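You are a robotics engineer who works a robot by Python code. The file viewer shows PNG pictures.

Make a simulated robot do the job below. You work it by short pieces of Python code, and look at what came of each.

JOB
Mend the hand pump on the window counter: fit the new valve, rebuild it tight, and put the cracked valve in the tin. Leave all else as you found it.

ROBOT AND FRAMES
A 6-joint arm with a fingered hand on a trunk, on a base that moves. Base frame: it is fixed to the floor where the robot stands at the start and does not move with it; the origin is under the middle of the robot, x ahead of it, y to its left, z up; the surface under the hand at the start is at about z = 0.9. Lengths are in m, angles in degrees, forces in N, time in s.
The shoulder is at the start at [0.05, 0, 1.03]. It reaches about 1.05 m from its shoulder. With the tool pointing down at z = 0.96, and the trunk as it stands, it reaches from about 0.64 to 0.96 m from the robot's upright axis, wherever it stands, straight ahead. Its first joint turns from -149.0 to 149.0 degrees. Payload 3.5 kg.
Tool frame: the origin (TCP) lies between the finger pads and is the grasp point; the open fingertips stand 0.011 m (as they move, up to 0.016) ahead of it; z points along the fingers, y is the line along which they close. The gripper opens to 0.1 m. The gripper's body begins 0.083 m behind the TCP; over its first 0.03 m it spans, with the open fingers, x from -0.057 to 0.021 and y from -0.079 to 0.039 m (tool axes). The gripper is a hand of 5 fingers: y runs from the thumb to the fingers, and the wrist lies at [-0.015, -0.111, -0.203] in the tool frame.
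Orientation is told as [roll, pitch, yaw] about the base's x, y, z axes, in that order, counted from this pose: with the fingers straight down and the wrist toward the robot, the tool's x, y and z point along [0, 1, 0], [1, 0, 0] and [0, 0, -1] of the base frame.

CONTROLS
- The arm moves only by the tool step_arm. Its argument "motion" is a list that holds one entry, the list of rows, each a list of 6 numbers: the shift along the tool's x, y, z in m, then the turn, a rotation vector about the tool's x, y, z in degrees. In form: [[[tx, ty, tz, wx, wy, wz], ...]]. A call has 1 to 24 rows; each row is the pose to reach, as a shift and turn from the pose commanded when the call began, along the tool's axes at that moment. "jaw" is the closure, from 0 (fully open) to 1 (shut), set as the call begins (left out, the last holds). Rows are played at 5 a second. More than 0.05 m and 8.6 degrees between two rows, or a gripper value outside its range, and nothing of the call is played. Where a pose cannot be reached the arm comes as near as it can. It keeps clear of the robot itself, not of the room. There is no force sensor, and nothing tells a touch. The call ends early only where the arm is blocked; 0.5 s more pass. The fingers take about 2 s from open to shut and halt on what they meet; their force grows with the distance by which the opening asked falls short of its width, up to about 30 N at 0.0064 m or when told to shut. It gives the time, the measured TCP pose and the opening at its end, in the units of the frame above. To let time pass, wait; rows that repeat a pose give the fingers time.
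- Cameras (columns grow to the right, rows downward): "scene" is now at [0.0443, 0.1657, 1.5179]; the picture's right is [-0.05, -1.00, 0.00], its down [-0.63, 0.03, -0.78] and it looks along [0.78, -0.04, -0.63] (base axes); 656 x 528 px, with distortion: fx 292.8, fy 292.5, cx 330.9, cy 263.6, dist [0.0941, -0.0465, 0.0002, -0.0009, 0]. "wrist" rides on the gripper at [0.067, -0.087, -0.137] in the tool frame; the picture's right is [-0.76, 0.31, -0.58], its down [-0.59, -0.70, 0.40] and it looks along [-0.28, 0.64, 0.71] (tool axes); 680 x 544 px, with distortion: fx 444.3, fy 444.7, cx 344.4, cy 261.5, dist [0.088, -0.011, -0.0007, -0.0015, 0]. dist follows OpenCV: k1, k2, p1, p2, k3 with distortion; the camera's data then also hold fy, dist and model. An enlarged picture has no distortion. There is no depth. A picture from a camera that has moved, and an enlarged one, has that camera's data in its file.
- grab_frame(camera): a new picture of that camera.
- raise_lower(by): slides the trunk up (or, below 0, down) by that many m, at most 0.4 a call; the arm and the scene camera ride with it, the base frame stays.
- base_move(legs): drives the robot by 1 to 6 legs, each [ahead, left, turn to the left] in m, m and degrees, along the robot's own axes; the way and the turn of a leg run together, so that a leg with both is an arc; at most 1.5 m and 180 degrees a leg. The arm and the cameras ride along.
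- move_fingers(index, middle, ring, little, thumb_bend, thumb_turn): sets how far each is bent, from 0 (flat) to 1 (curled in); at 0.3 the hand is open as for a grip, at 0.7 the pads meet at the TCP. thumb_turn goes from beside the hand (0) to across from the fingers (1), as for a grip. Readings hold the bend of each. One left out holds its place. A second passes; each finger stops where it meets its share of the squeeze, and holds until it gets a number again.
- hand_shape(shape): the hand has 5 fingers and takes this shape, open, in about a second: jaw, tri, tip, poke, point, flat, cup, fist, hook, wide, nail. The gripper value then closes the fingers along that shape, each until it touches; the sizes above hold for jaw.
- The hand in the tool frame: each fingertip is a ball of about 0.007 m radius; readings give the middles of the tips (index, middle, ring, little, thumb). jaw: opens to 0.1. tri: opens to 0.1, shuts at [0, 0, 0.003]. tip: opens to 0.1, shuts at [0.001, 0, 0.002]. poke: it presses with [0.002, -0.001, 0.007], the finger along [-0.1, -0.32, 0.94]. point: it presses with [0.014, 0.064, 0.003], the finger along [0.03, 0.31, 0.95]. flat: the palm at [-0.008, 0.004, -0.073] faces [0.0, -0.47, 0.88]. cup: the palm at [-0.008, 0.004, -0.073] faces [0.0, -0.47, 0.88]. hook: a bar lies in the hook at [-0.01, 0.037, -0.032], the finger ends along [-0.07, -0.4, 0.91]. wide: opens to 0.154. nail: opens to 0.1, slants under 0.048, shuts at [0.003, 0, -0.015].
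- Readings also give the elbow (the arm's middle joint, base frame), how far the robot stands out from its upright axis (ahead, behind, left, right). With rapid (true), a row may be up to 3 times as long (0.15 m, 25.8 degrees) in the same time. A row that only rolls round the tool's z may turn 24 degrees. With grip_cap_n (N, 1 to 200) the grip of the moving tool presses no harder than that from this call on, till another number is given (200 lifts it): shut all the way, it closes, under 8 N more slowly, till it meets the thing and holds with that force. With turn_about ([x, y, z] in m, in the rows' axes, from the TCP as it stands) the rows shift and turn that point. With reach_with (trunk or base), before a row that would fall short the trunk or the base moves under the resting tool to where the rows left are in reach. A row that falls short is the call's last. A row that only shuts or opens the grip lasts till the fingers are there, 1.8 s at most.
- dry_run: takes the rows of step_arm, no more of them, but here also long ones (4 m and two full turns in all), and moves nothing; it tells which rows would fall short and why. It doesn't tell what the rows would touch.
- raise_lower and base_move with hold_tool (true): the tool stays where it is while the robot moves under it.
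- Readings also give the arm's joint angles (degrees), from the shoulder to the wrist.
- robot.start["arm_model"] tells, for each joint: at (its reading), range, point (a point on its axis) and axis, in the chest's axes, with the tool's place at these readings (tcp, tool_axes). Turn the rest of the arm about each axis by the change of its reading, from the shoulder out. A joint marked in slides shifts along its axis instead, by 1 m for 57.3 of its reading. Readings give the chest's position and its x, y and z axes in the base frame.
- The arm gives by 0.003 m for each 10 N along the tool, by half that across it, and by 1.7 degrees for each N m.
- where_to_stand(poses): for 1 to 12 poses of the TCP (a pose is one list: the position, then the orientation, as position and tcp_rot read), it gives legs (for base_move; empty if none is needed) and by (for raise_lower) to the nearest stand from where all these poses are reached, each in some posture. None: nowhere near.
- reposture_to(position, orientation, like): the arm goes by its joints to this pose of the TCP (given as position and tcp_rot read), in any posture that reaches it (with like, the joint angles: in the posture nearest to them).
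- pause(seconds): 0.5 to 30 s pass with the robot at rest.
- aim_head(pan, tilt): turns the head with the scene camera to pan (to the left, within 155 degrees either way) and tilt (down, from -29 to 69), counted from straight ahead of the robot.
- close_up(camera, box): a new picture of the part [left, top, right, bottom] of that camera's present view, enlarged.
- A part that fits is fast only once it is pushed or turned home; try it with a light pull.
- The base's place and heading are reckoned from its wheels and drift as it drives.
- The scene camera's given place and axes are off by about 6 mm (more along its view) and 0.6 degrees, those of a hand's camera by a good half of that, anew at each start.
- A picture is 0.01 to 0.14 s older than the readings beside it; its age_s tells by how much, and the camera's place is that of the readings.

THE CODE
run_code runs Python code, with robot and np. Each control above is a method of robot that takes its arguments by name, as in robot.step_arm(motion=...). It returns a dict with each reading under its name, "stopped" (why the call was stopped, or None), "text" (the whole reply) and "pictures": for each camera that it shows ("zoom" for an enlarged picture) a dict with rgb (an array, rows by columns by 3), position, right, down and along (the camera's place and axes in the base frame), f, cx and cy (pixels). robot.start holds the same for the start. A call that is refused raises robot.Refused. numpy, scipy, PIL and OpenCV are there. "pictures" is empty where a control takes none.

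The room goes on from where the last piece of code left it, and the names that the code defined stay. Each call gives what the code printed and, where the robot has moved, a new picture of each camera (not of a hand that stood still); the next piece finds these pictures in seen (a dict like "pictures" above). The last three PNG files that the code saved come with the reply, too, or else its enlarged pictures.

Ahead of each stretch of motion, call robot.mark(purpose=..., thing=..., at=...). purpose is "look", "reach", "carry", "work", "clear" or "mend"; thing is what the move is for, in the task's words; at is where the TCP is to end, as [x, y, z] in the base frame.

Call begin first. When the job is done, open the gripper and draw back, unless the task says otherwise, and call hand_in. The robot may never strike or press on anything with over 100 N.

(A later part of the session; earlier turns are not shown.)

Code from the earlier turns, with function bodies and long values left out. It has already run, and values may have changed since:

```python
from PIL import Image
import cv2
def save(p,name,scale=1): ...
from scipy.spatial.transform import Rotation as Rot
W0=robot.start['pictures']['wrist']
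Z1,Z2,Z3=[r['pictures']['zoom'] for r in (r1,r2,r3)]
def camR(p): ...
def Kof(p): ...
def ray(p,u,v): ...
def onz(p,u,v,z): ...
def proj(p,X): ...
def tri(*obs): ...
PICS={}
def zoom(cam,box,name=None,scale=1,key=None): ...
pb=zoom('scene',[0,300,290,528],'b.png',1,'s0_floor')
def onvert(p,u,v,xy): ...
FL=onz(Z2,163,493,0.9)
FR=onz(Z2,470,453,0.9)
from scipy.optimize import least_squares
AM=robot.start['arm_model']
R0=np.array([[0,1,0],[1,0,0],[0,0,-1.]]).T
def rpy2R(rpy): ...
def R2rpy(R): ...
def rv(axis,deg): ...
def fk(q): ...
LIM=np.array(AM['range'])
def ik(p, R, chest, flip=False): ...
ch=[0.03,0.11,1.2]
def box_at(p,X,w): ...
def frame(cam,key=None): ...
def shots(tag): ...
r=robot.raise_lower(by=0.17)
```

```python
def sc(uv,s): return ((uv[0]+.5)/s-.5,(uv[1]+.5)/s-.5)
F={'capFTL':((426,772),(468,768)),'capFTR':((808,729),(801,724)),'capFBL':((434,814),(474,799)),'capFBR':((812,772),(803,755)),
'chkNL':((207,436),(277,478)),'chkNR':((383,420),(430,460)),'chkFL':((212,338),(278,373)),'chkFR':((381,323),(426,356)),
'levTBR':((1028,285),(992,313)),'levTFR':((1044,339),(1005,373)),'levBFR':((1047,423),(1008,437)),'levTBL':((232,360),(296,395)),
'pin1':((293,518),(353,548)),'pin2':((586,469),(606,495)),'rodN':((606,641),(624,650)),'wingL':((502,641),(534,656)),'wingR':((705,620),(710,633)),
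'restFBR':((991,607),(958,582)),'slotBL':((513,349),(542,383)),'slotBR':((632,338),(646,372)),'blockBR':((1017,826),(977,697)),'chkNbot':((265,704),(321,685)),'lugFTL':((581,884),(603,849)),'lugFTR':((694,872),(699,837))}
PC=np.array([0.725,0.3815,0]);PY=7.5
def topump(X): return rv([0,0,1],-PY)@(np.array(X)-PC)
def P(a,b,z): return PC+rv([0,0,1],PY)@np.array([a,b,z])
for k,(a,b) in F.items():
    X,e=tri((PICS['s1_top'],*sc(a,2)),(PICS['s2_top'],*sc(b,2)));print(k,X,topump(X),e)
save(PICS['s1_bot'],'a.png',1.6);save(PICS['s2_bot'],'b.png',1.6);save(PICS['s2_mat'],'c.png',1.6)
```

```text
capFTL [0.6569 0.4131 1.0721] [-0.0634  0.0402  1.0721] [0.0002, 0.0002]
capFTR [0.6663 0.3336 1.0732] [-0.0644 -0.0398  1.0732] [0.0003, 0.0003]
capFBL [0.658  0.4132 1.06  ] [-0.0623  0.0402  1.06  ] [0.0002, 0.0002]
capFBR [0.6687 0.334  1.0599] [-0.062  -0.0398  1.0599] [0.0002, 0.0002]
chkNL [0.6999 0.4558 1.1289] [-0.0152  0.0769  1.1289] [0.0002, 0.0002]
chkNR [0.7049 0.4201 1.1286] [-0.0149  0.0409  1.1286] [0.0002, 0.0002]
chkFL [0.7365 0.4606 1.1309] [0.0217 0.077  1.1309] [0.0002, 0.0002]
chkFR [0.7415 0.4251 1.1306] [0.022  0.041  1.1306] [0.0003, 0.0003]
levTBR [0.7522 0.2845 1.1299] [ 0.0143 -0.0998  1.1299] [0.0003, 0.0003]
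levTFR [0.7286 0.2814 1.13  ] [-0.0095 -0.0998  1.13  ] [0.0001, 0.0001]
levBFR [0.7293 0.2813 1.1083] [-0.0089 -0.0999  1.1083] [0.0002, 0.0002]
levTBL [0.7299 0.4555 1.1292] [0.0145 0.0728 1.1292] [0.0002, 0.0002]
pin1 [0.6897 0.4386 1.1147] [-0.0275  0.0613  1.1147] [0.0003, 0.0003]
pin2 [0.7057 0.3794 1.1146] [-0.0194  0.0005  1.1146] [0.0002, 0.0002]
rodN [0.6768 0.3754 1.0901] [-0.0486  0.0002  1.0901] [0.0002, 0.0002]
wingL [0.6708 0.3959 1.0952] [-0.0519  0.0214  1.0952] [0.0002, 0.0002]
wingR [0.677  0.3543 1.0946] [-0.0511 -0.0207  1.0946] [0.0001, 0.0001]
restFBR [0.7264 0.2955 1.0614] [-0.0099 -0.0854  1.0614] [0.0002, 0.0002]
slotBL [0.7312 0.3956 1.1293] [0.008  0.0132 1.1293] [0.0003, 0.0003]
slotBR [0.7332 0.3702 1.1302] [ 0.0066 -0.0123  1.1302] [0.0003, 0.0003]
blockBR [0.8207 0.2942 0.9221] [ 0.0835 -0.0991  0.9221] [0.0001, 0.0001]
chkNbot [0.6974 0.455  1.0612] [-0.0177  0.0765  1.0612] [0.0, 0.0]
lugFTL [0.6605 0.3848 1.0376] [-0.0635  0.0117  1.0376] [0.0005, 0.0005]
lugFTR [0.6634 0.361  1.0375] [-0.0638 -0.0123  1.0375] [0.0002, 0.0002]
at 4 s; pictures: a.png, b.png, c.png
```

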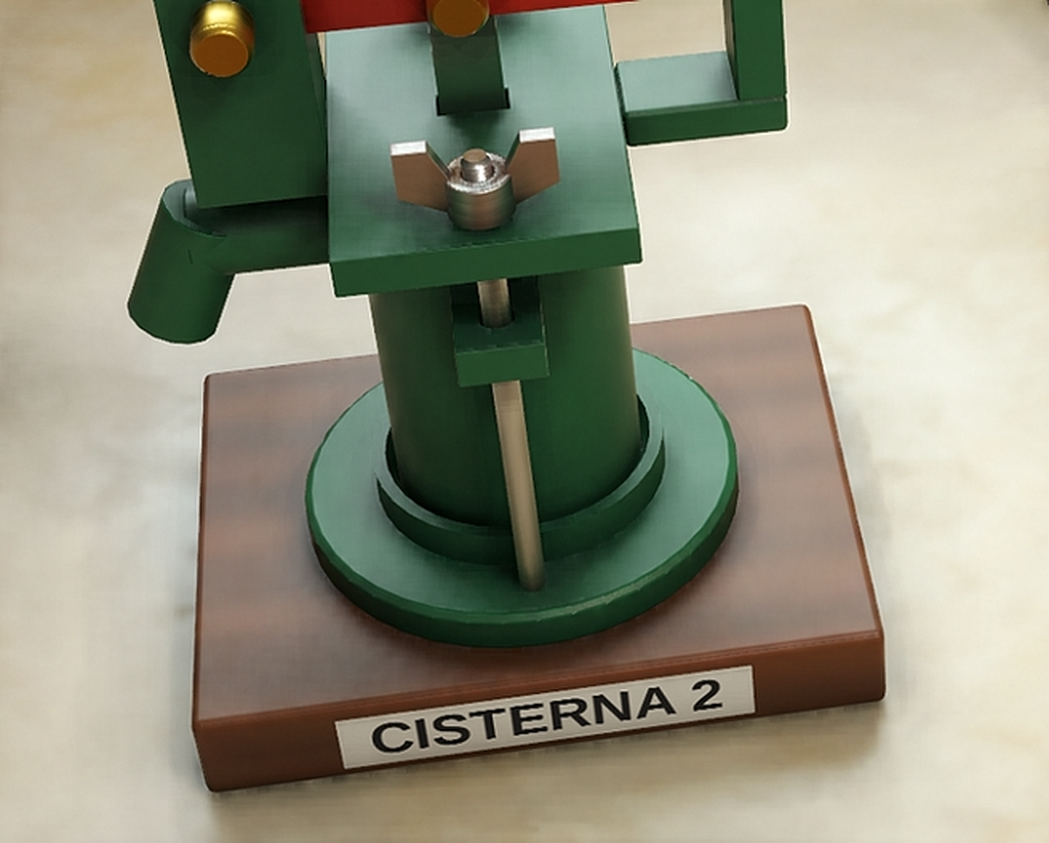

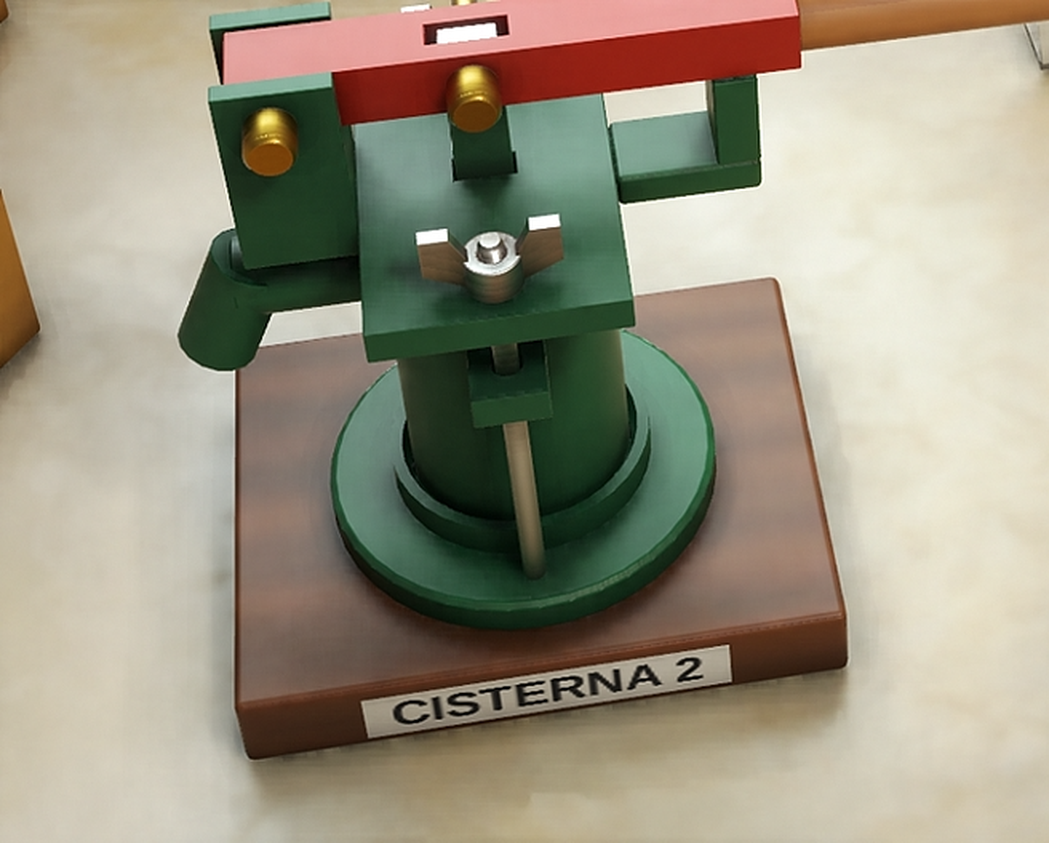

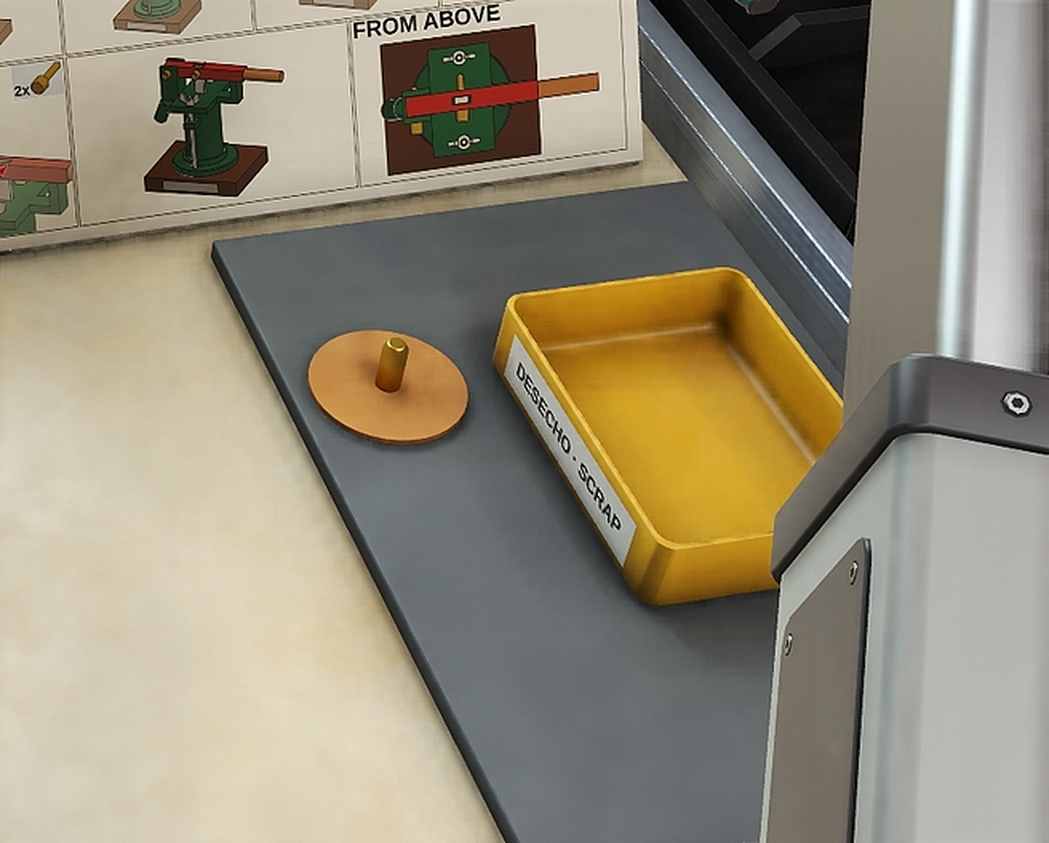

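```python
from scipy.spatial.transform import Slerp
PC=P(0.003,0,0)
LAST=r
CMD=[np.array([0.7477,-0.0752,1.2588]),rpy2R([0.05,-0.05,0.15])]
LOG=[]
def meas(r=None):
    r=r or LAST; return np.array(r['position']),rpy2R(r['tcp_rot'])
def ang(Ra,Rb): return np.degrees(np.linalg.norm(Rot.from_matrix(Ra.T@Rb).as_rotvec()))
def rows_of(poses,base=None):
    p0,Rr=base or CMD
    return [[float(x) for x in np.r_[Rr.T@(p-p0),np.degrees(Rot.from_matrix(Rr.T@R).as_rotvec())]] for p,R in poses]
def report(r):
    p,R=meas(r)
    print('t',r['clock'],'pump',topump(p),'rpy',r['tcp_rot'],'err mm(pump axes)',(1000*rv([0,0,1],-PY)@(p-CMD[0])).round(1),'rot err',np.degrees(Rot.from_matrix(R@CMD[1].T).as_rotvec()).round(1),'gap',r['finger_gap'],'stopped',r['stopped'])
def play(poses,jaw=None,cap=None,quiet=False,**kw):
    global LAST
    for i in range(0,len(poses),24):
        ch=poses[i:i+24];k=dict(kw)
        if i==0:
            if jaw is not None:k['jaw']=float(jaw)
            if cap is not None:k['grip_cap_n']=cap
        r=robot.step_arm(motion=[rows_of(ch)],**k);LAST=r
        CMD[0],CMD[1]=np.array(ch[-1][0]),np.array(ch[-1][1])
        LOG.append((CMD[0].copy(),CMD[1].copy(),{k:v for k,v in r.items() if k!='pictures'}))
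        if r['stopped']: print('STOPPED',r['text']);break
    if not quiet: report(r)
    return r
def path(wps,v=0.04,w=8.0,blend=0.03,start=None,ease=True):
    """rows through waypoints (p,R); corners rounded by blend; v m/row, w deg/row"""
    pts=[tuple(start or CMD)]+[(np.array(p,float),R) for p,R in wps]
    def lerp(a,b,t): return (a[0]+(b[0]-a[0])*t, a[1]@Rot.from_rotvec(t*Rot.from_matrix(a[1].T@b[1]).as_rotvec()).as_matrix())
    dense=[pts[0]]
    bl=blend if hasattr(blend,'__len__') else [blend]*len(pts)
    cur=pts[0]
    for i in range(1,len(pts)):
        if i<len(pts)-1 and bl[i-1]>0:
            l1=np.linalg.norm(pts[i][0]-pts[i-1][0])+1e-9;l2=np.linalg.norm(pts[i+1][0]-pts[i][0])+1e-9
            A=lerp(pts[i],pts[i-1],min(.5,bl[i-1]/l1));B=lerp(pts[i],pts[i+1],min(.5,bl[i-1]/l2))
            dense+=[lerp(cur,A,t) for t in np.linspace(0,1,30)[1:]]
            dense+=[lerp(lerp(A,pts[i],t),lerp(pts[i],B,t),t) for t in np.linspace(0,1,20)[1:]];cur=B
        else:
            dense+=[lerp(cur,pts[i],t) for t in np.linspace(0,1,30)[1:]];cur=pts[i]
    s=np.r_[0,np.cumsum([max(np.linalg.norm(b[0]-a[0])/v,ang(a[1],b[1])/w,1e-9) for a,b in zip(dense,dense[1:])])]
    if ease and s[-1]>2.5:
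        n=int(np.ceil(s[-1]+1.4));wt=np.ones(n);wt[0]=.55;wt[-1]=.35;wt[-2]=.7
    else:
        n=max(1,int(np.ceil(s[-1]-1e-6)));wt=np.ones(n)
    out=[]
    for x in np.cumsum(wt)/wt.sum()*s[-1]:
        j=min(max(np.searchsorted(s,x),1),len(s)-1);out.append(lerp(dense[j-1],dense[j],min(1,(x-s[j-1])/(s[j]-s[j-1]))))
    out[-1]=pts[-1]
    return out
def hold(n): return [(CMD[0].copy(),CMD[1].copy())]*n
EX=rv([0,0,1],PY)[:,0];EY=rv([0,0,1],PY)[:,1];EZ=np.array([0,0,1.])
def RP(yaw=0,lean_a=0,lean_b=0):
    """yaw from the pump's ex; lean_a: tool z tips toward +ex; lean_b: toward +ey"""
    return rv(EX,lean_b)@rv(EY,-lean_a)@rpy2R([0,0,PY+yaw])
def chk(poses):
    for p,R in poses:
        q,ok=ik(p,R,LAST['chest position']);print(topump(p),None if q is None else q.round(0),ok)
robot.mark(purpose='reach',thing='pivot pin',at=[float(x) for x in P(-0.029,0.061,1.117)])
r=robot.hand_shape(shape='tip');LAST=r;print(r['text'])
```

```text
clock: 4.8
position: [0.7472, -0.0761, 1.2589]
tcp_rot: [0.1, -0.1, 0.1]
finger_gap: 0.0998
shape: tip
bend: [0.3, 0.87, 0.92, 0.9, 0.29, 0.98]
fingertips: [[0.0009, 0.0551, -0.0001], [-0.0093, -0.0089, -0.0256], [-0.0254, -0.0167, -0.0394], [-0.0345, -0.0129, -0.0403], [0.0003, -0.0576, 0.003]]
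joint angles: [19.8, 113.8, 0.0, 9.6, 12.0, -78.7, -18.5]
elbow: [0.5503, -0.0585, 1.4198]
trunk travel left (down, up): [-0.695, 0.015]
robot x, y, heading: [0.0292, 0.1085, -0.1]
stands out: [0.783, 0.336, 0.31, 0.31]
chest position: [0.0287, 0.1112, 1.1999]
chest axes: [[1.0, 0.001, 0.0006], [-0.001, 1.0, -0.0002], [-0.0006, 0.0002, 1.0]]
head pan, tilt: [-2.9, 38.8]
at 5 s; pictures: scene, wrist
```

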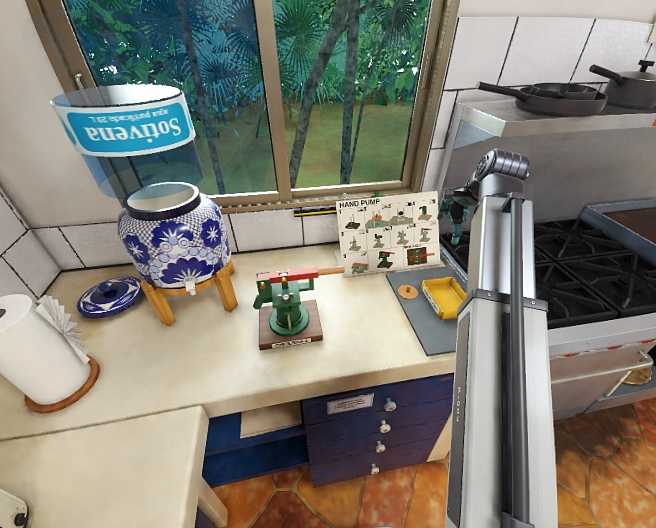

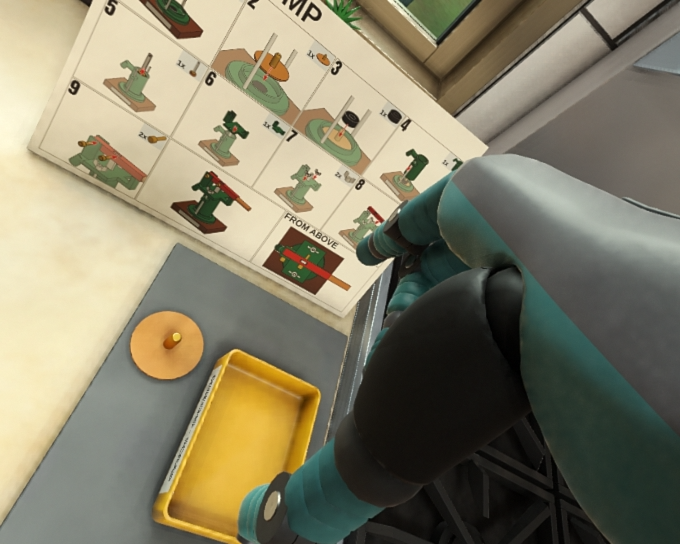

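```python
Rpin=RP(90,22)
pre=(P(-0.06,0.04,1.18),Rpin)
chk([pre,(P(-0.029,0.061,1.117),Rpin),(P(-0.09,0.0,1.117),Rpin)])
play(path([pre]),jaw=0.62)
print(LAST['fingertips'],LAST['bend'])
def tool(X,pose=None):
    p,R=pose or CMD; return p+R@np.array(X)
def look(tag,Xs=None,ws=110,Xw=None,ww=230,scale=1.6):
    s=frame('scene',tag+'_s');w=frame('wrist',tag+'_w')
    for q in (s,w): q['cmd']=(CMD[0].copy(),CMD[1].copy());q['meas']=meas();q['tips']=LAST['fingertips']
    if Xs is not None:
        q=zoom('scene',box_at(s,Xs,ws),'a.png',scale,tag+'_sz');q['cmd']=s['cmd'];q['meas']=s['meas'];q['tips']=s['tips']
    if Xw is not None:
        q=zoom('wrist',box_at(w,Xw,ww),'b.png',scale,tag+'_wz');q['cmd']=s['cmd'];q['meas']=s['meas'];q['tips']=s['tips']
look('p1',P(-0.04,0.02,1.16),130,P(0,0.04,1.11),400,2)
```

```text
[-0.06  0.04  1.18] [-19. 107.   0.   7.  33. -80. -84.] True
[-0.029  0.061  1.117] [-20. 100.   0.   8.  33. -73. -86.] True
[-0.09  -0.     1.117] [-15. 102.   0.   4.  35. -77. -90.] True
t 8.7 pump [-0.0572  0.0401  1.1807] rpy [-22.3, 0.1, 97.3] err mm(pump axes) [2.8 0.1 0.7] rot err [-0.1 -0.3 -0.2] gap 0.0383 stopped None
[[-0.0007, 0.0259, 0.0044], [-0.0081, -0.0118, -0.0317], [-0.0227, -0.0168, -0.0408], [-0.0329, -0.0162, -0.0488], [0.0007, -0.0271, 0.0027]] [0.54, 0.91, 0.94, 0.96, 0.55, 1.0]
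at 9 s; pictures: scene, wrist, a.png, b.png
```

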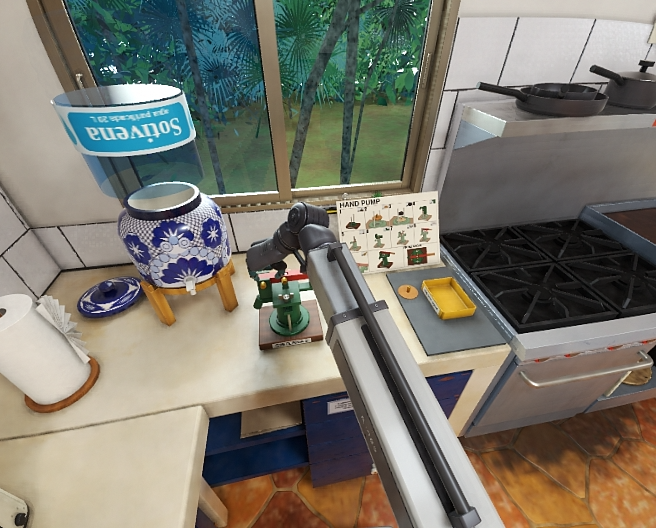

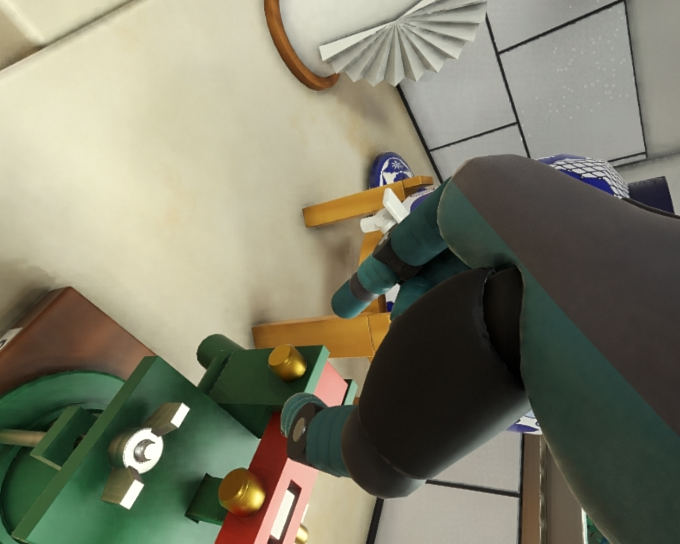

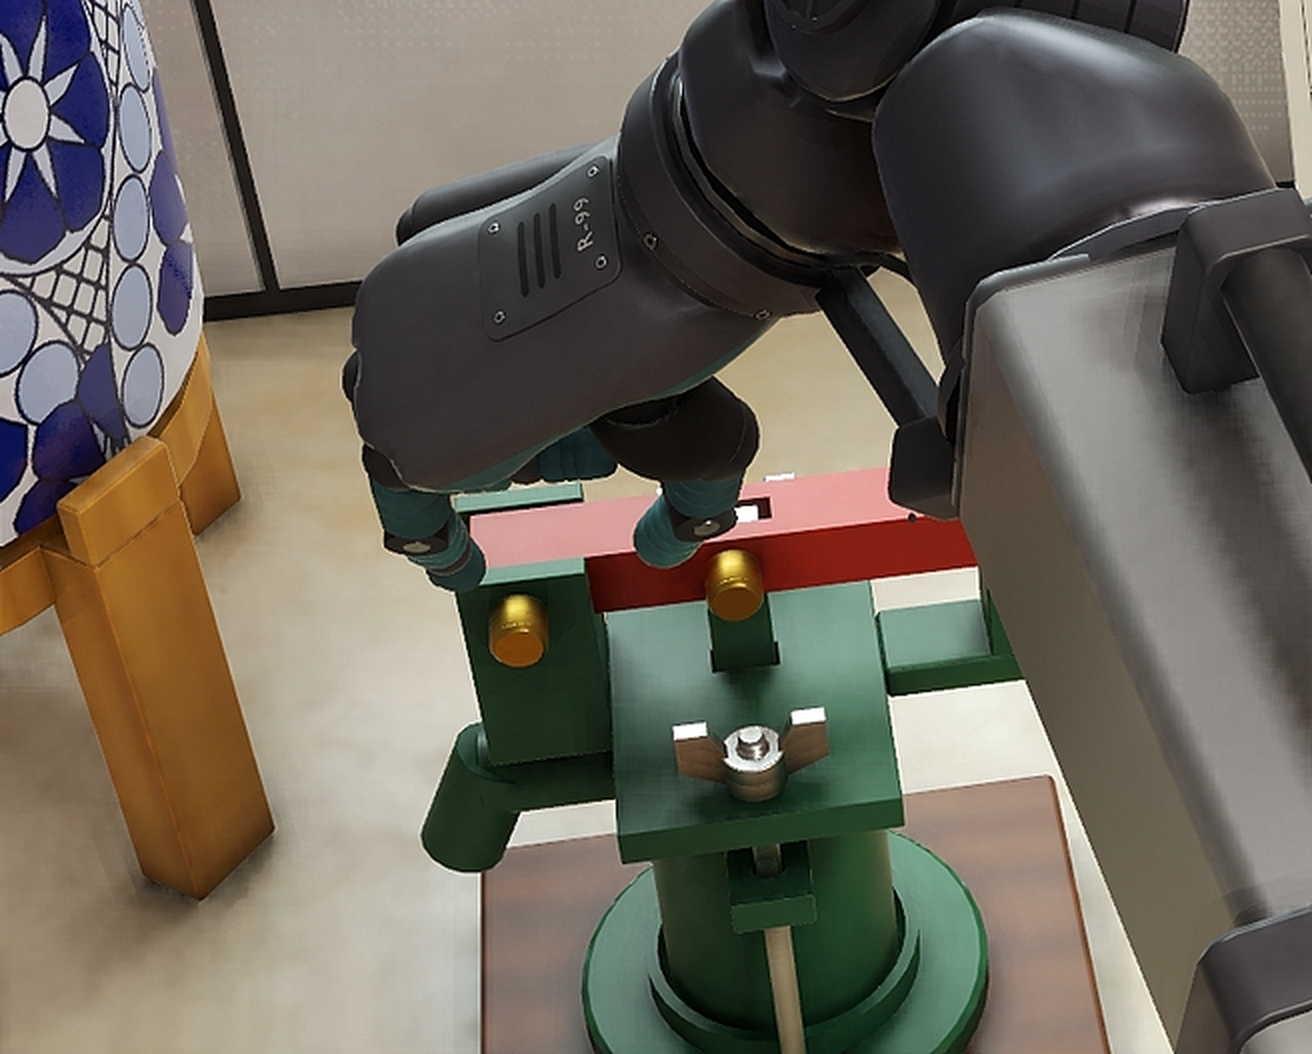

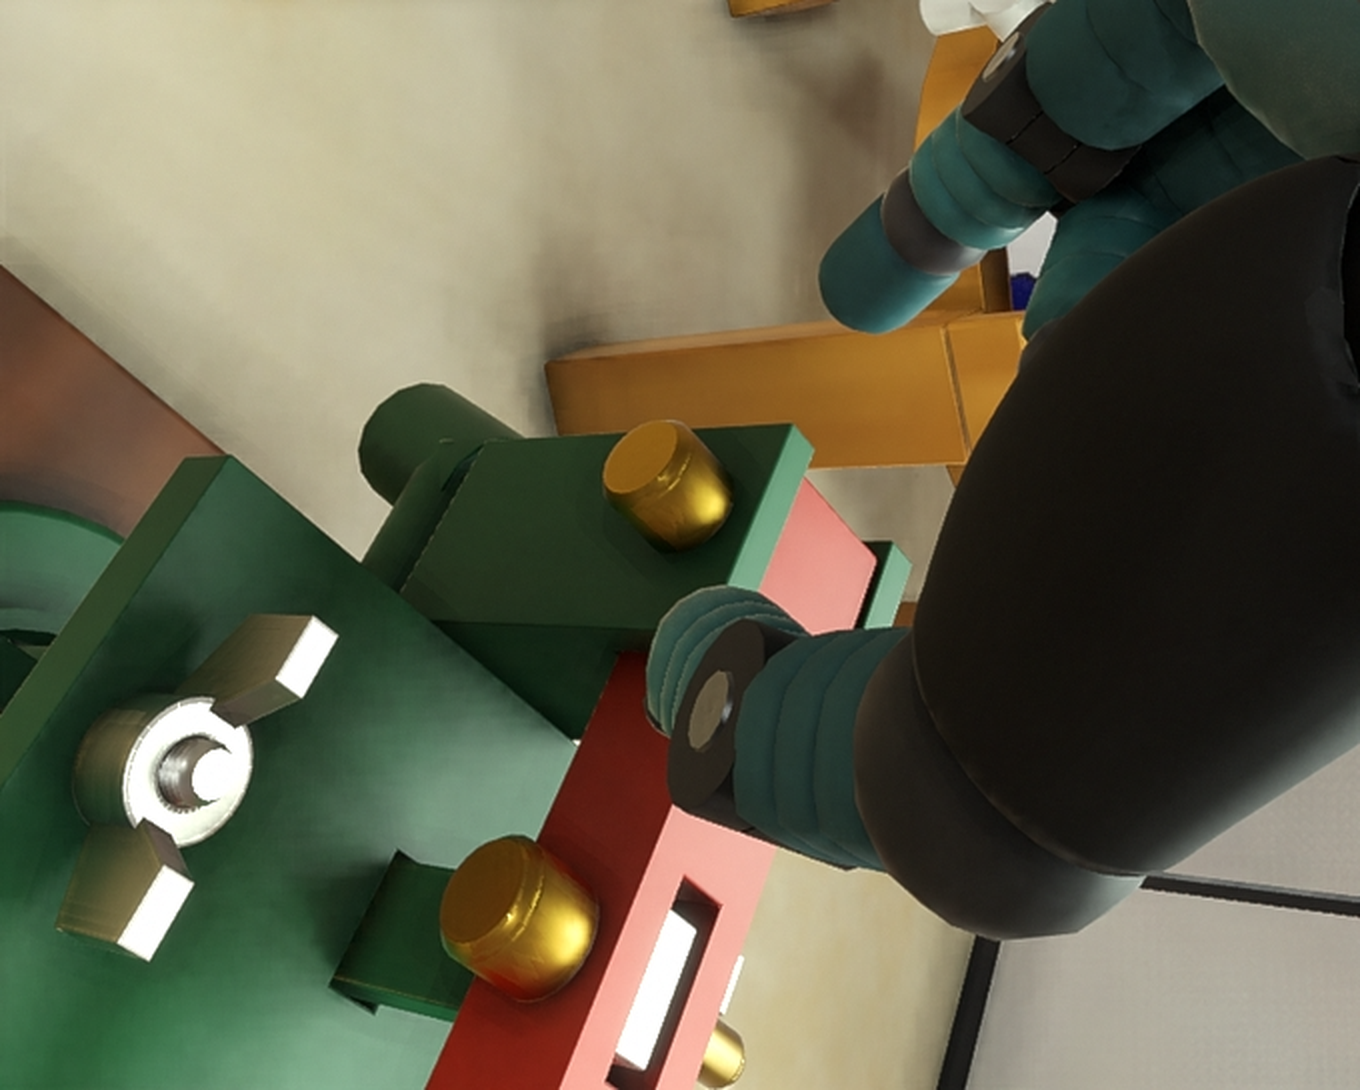

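```python
def overlay(p,pts,name,scale=2,rad=None,lines=None):
    im=cv2.resize(np.ascontiguousarray(p['rgb']).astype(np.uint8),None,fx=scale,fy=scale,interpolation=cv2.INTER_CUBIC)
    for X in pts:
        u,v=(proj(p,X)[0]+.5)*scale-.5
        cv2.drawMarker(im,(int(round(u)),int(round(v))),(0,255,255),cv2.MARKER_CROSS,9,1)
        if rad:
            d=(np.array(X)-p['position'])@p['along'];cv2.circle(im,(int(round(u)),int(round(v))),int(rad*p['f']/d*scale),(255,0,255),1,cv2.LINE_AA)
    for L in (lines or []):
        uv=(proj(p,L)+.5)*scale-.5
        cv2.polylines(im,[(uv*16).round().astype(np.int32)],False,(0,255,255),1,cv2.LINE_AA,4)
    Image.fromarray(im).save(name)
tips=[tool(t,meas()) for t in LAST['fingertips']]
s=PICS['p1_s']
q=zoom('scene',box_at(s,P(-0.057,0.04,1.18),60),key='p1_tips');q['meas']=meas();q['tips']=LAST['fingertips']
overlay(q,[tips[0],tips[4]],'a.png',1.6,0.007)
overlay(PICS['p1_wz'],[tips[0],tips[4]],'b.png',1.5,0.007)
save(PICS['s2_w'],'c.png',2)
print(PICS['p1_s']['position'],PICS['s2']['position'],camR(PICS['p1_s'])-camR(PICS['s2']))
pw=PICS['p1_w'];pm,Rm=meas();print(Rm.T@(pw['position']-pm),Rm.T@camR(pw))
```

```text
[0.073  0.2776 1.6872] [0.0731 0.2761 1.6887] [[ 0.     -0.0002 -0.0001]
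 [ 0.     -0.0007 -0.0006]
 [ 0.0009  0.0001 -0.0001]]
[ 0.0697 -0.0855 -0.1379] [[-0.7595 -0.5862 -0.2817]
 [ 0.3058 -0.7041  0.6409]
 [-0.5742  0.4006  0.714 ]]
at 9 s; pictures: a.png, b.png, c.png
```

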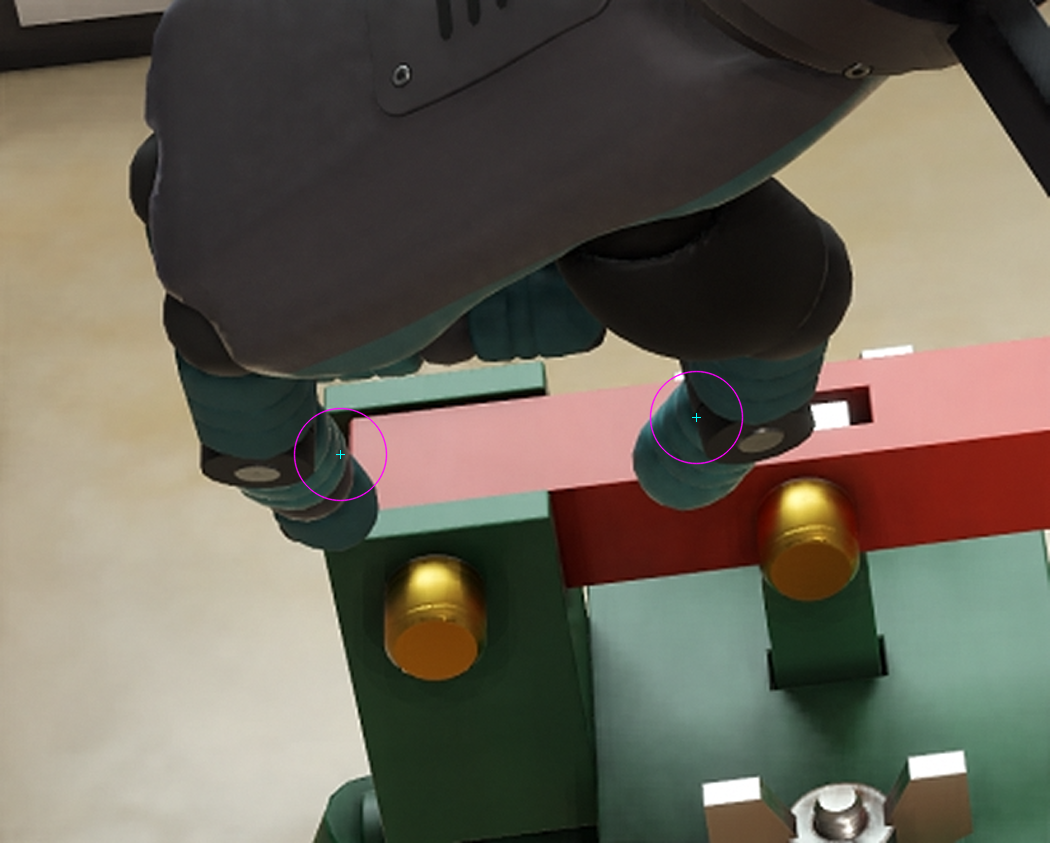

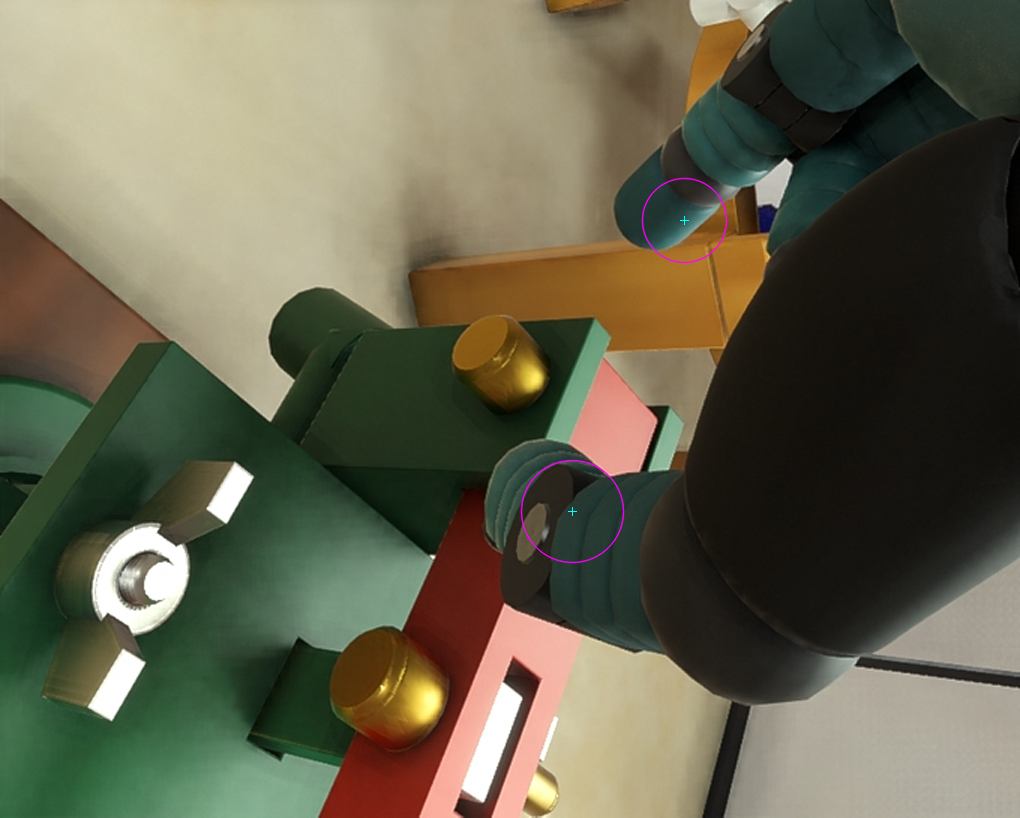

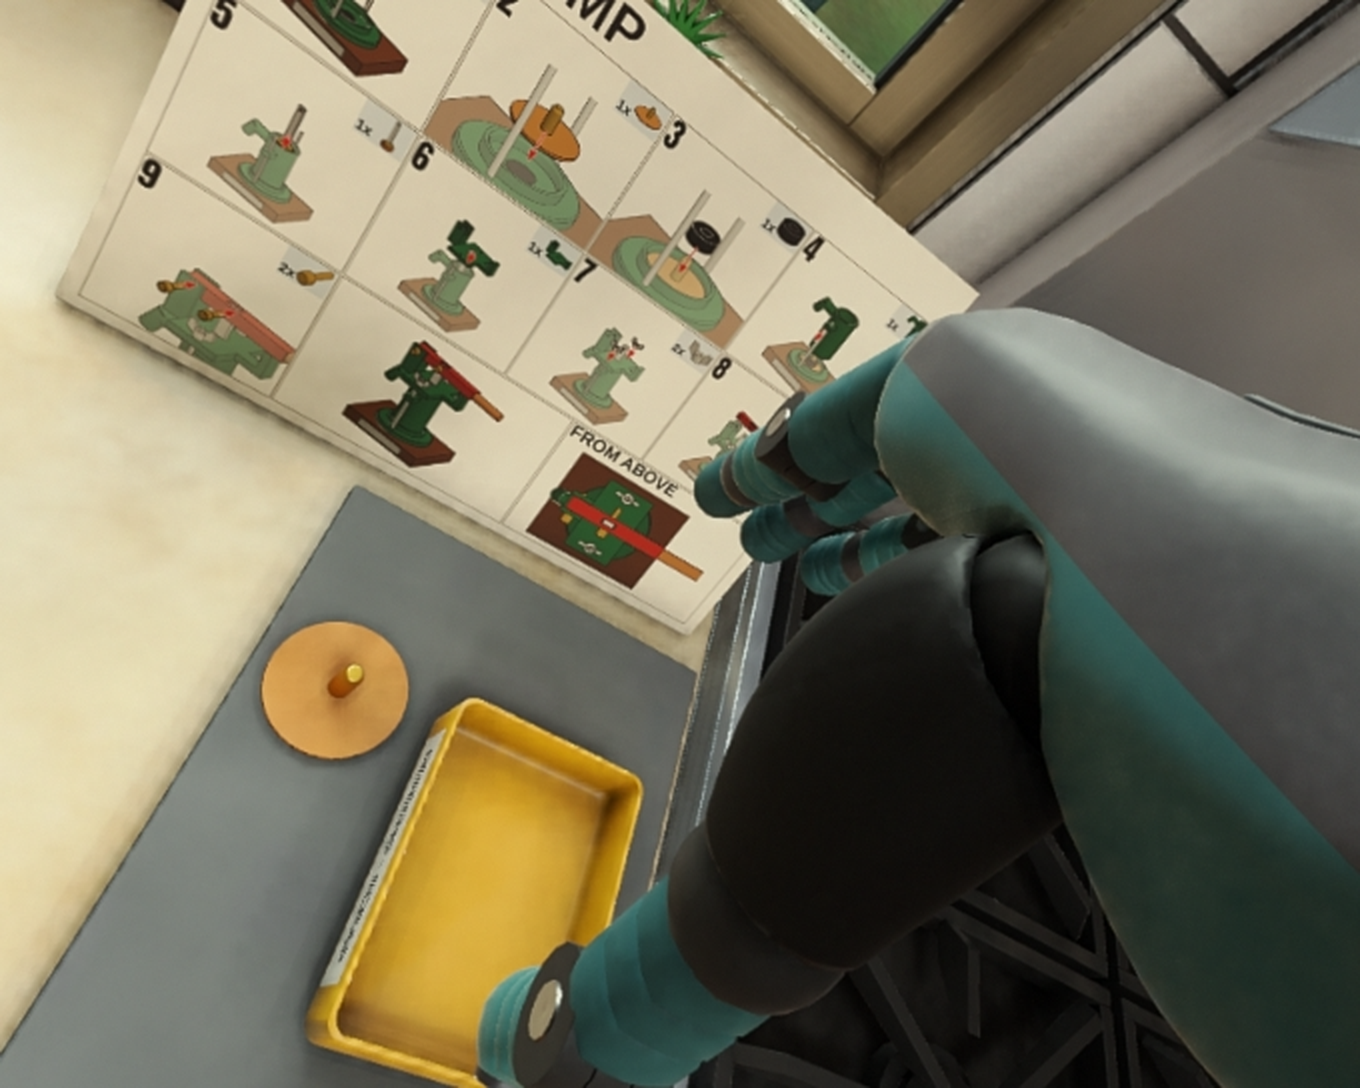

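```python
for nm,pw,rr in (('start',W0,robot.start),('p1',PICS['p1_w'],LAST)):
    pm,Rm=meas(rr);print(nm,Rm.T@(pw['position']-pm),(Rm.T@camR(pw)).T.ravel())
print('cmd',CMD[1].T@(PICS['p1_w']['position']-CMD[0]),(CMD[1].T@camR(PICS['p1_w'])).T.ravel())
pm,Rm=np.array([0.7473,-0.0759,1.2585]),rpy2R([0.1,-0.1,0.2]);pw=PICS['s2_w'];print(Rm.T@(pw['position']-pm),(Rm.T@camR(pw)).T.ravel())
pm,Rm=np.array([0.7482,-0.0734,1.0888]),rpy2R([0.0,-0.1,0.2]);pw=PICS['s1_w'];print(Rm.T@(pw['position']-pm),(Rm.T@camR(pw)).T.ravel())
save(PICS['s1_w'],'a.png',2);save(PICS['s1_mat'],'b.png',2)
zoom('scene',box_at(PICS['p1_s'],[0.95,0.0,0.98],150),'c.png',2,'p1_sheet')
```

```text
start [ 0.0674 -0.0874 -0.1377] [-0.7555  0.3046 -0.58   -0.5894 -0.7027  0.3987 -0.2863  0.643   0.7103]
p1 [ 0.0697 -0.0855 -0.1379] [-0.7595  0.3058 -0.5742 -0.5862 -0.7041  0.4006 -0.2817  0.6409  0.714 ]
cmd [ 0.0678 -0.0848 -0.1374] [-0.7573  0.3055 -0.5772 -0.5865 -0.7068  0.3955 -0.2871  0.6381  0.7143]
[ 0.0696 -0.0858 -0.1373] [-0.7566  0.3052 -0.5784 -0.588  -0.7045  0.3975 -0.2861  0.6409  0.7123]
[ 0.0673 -0.0867 -0.1369] [-0.7583  0.3055 -0.576  -0.5864 -0.7055  0.3979 -0.2848  0.6395  0.7141]
at 9 s; pictures: a.png, b.png, c.png
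```

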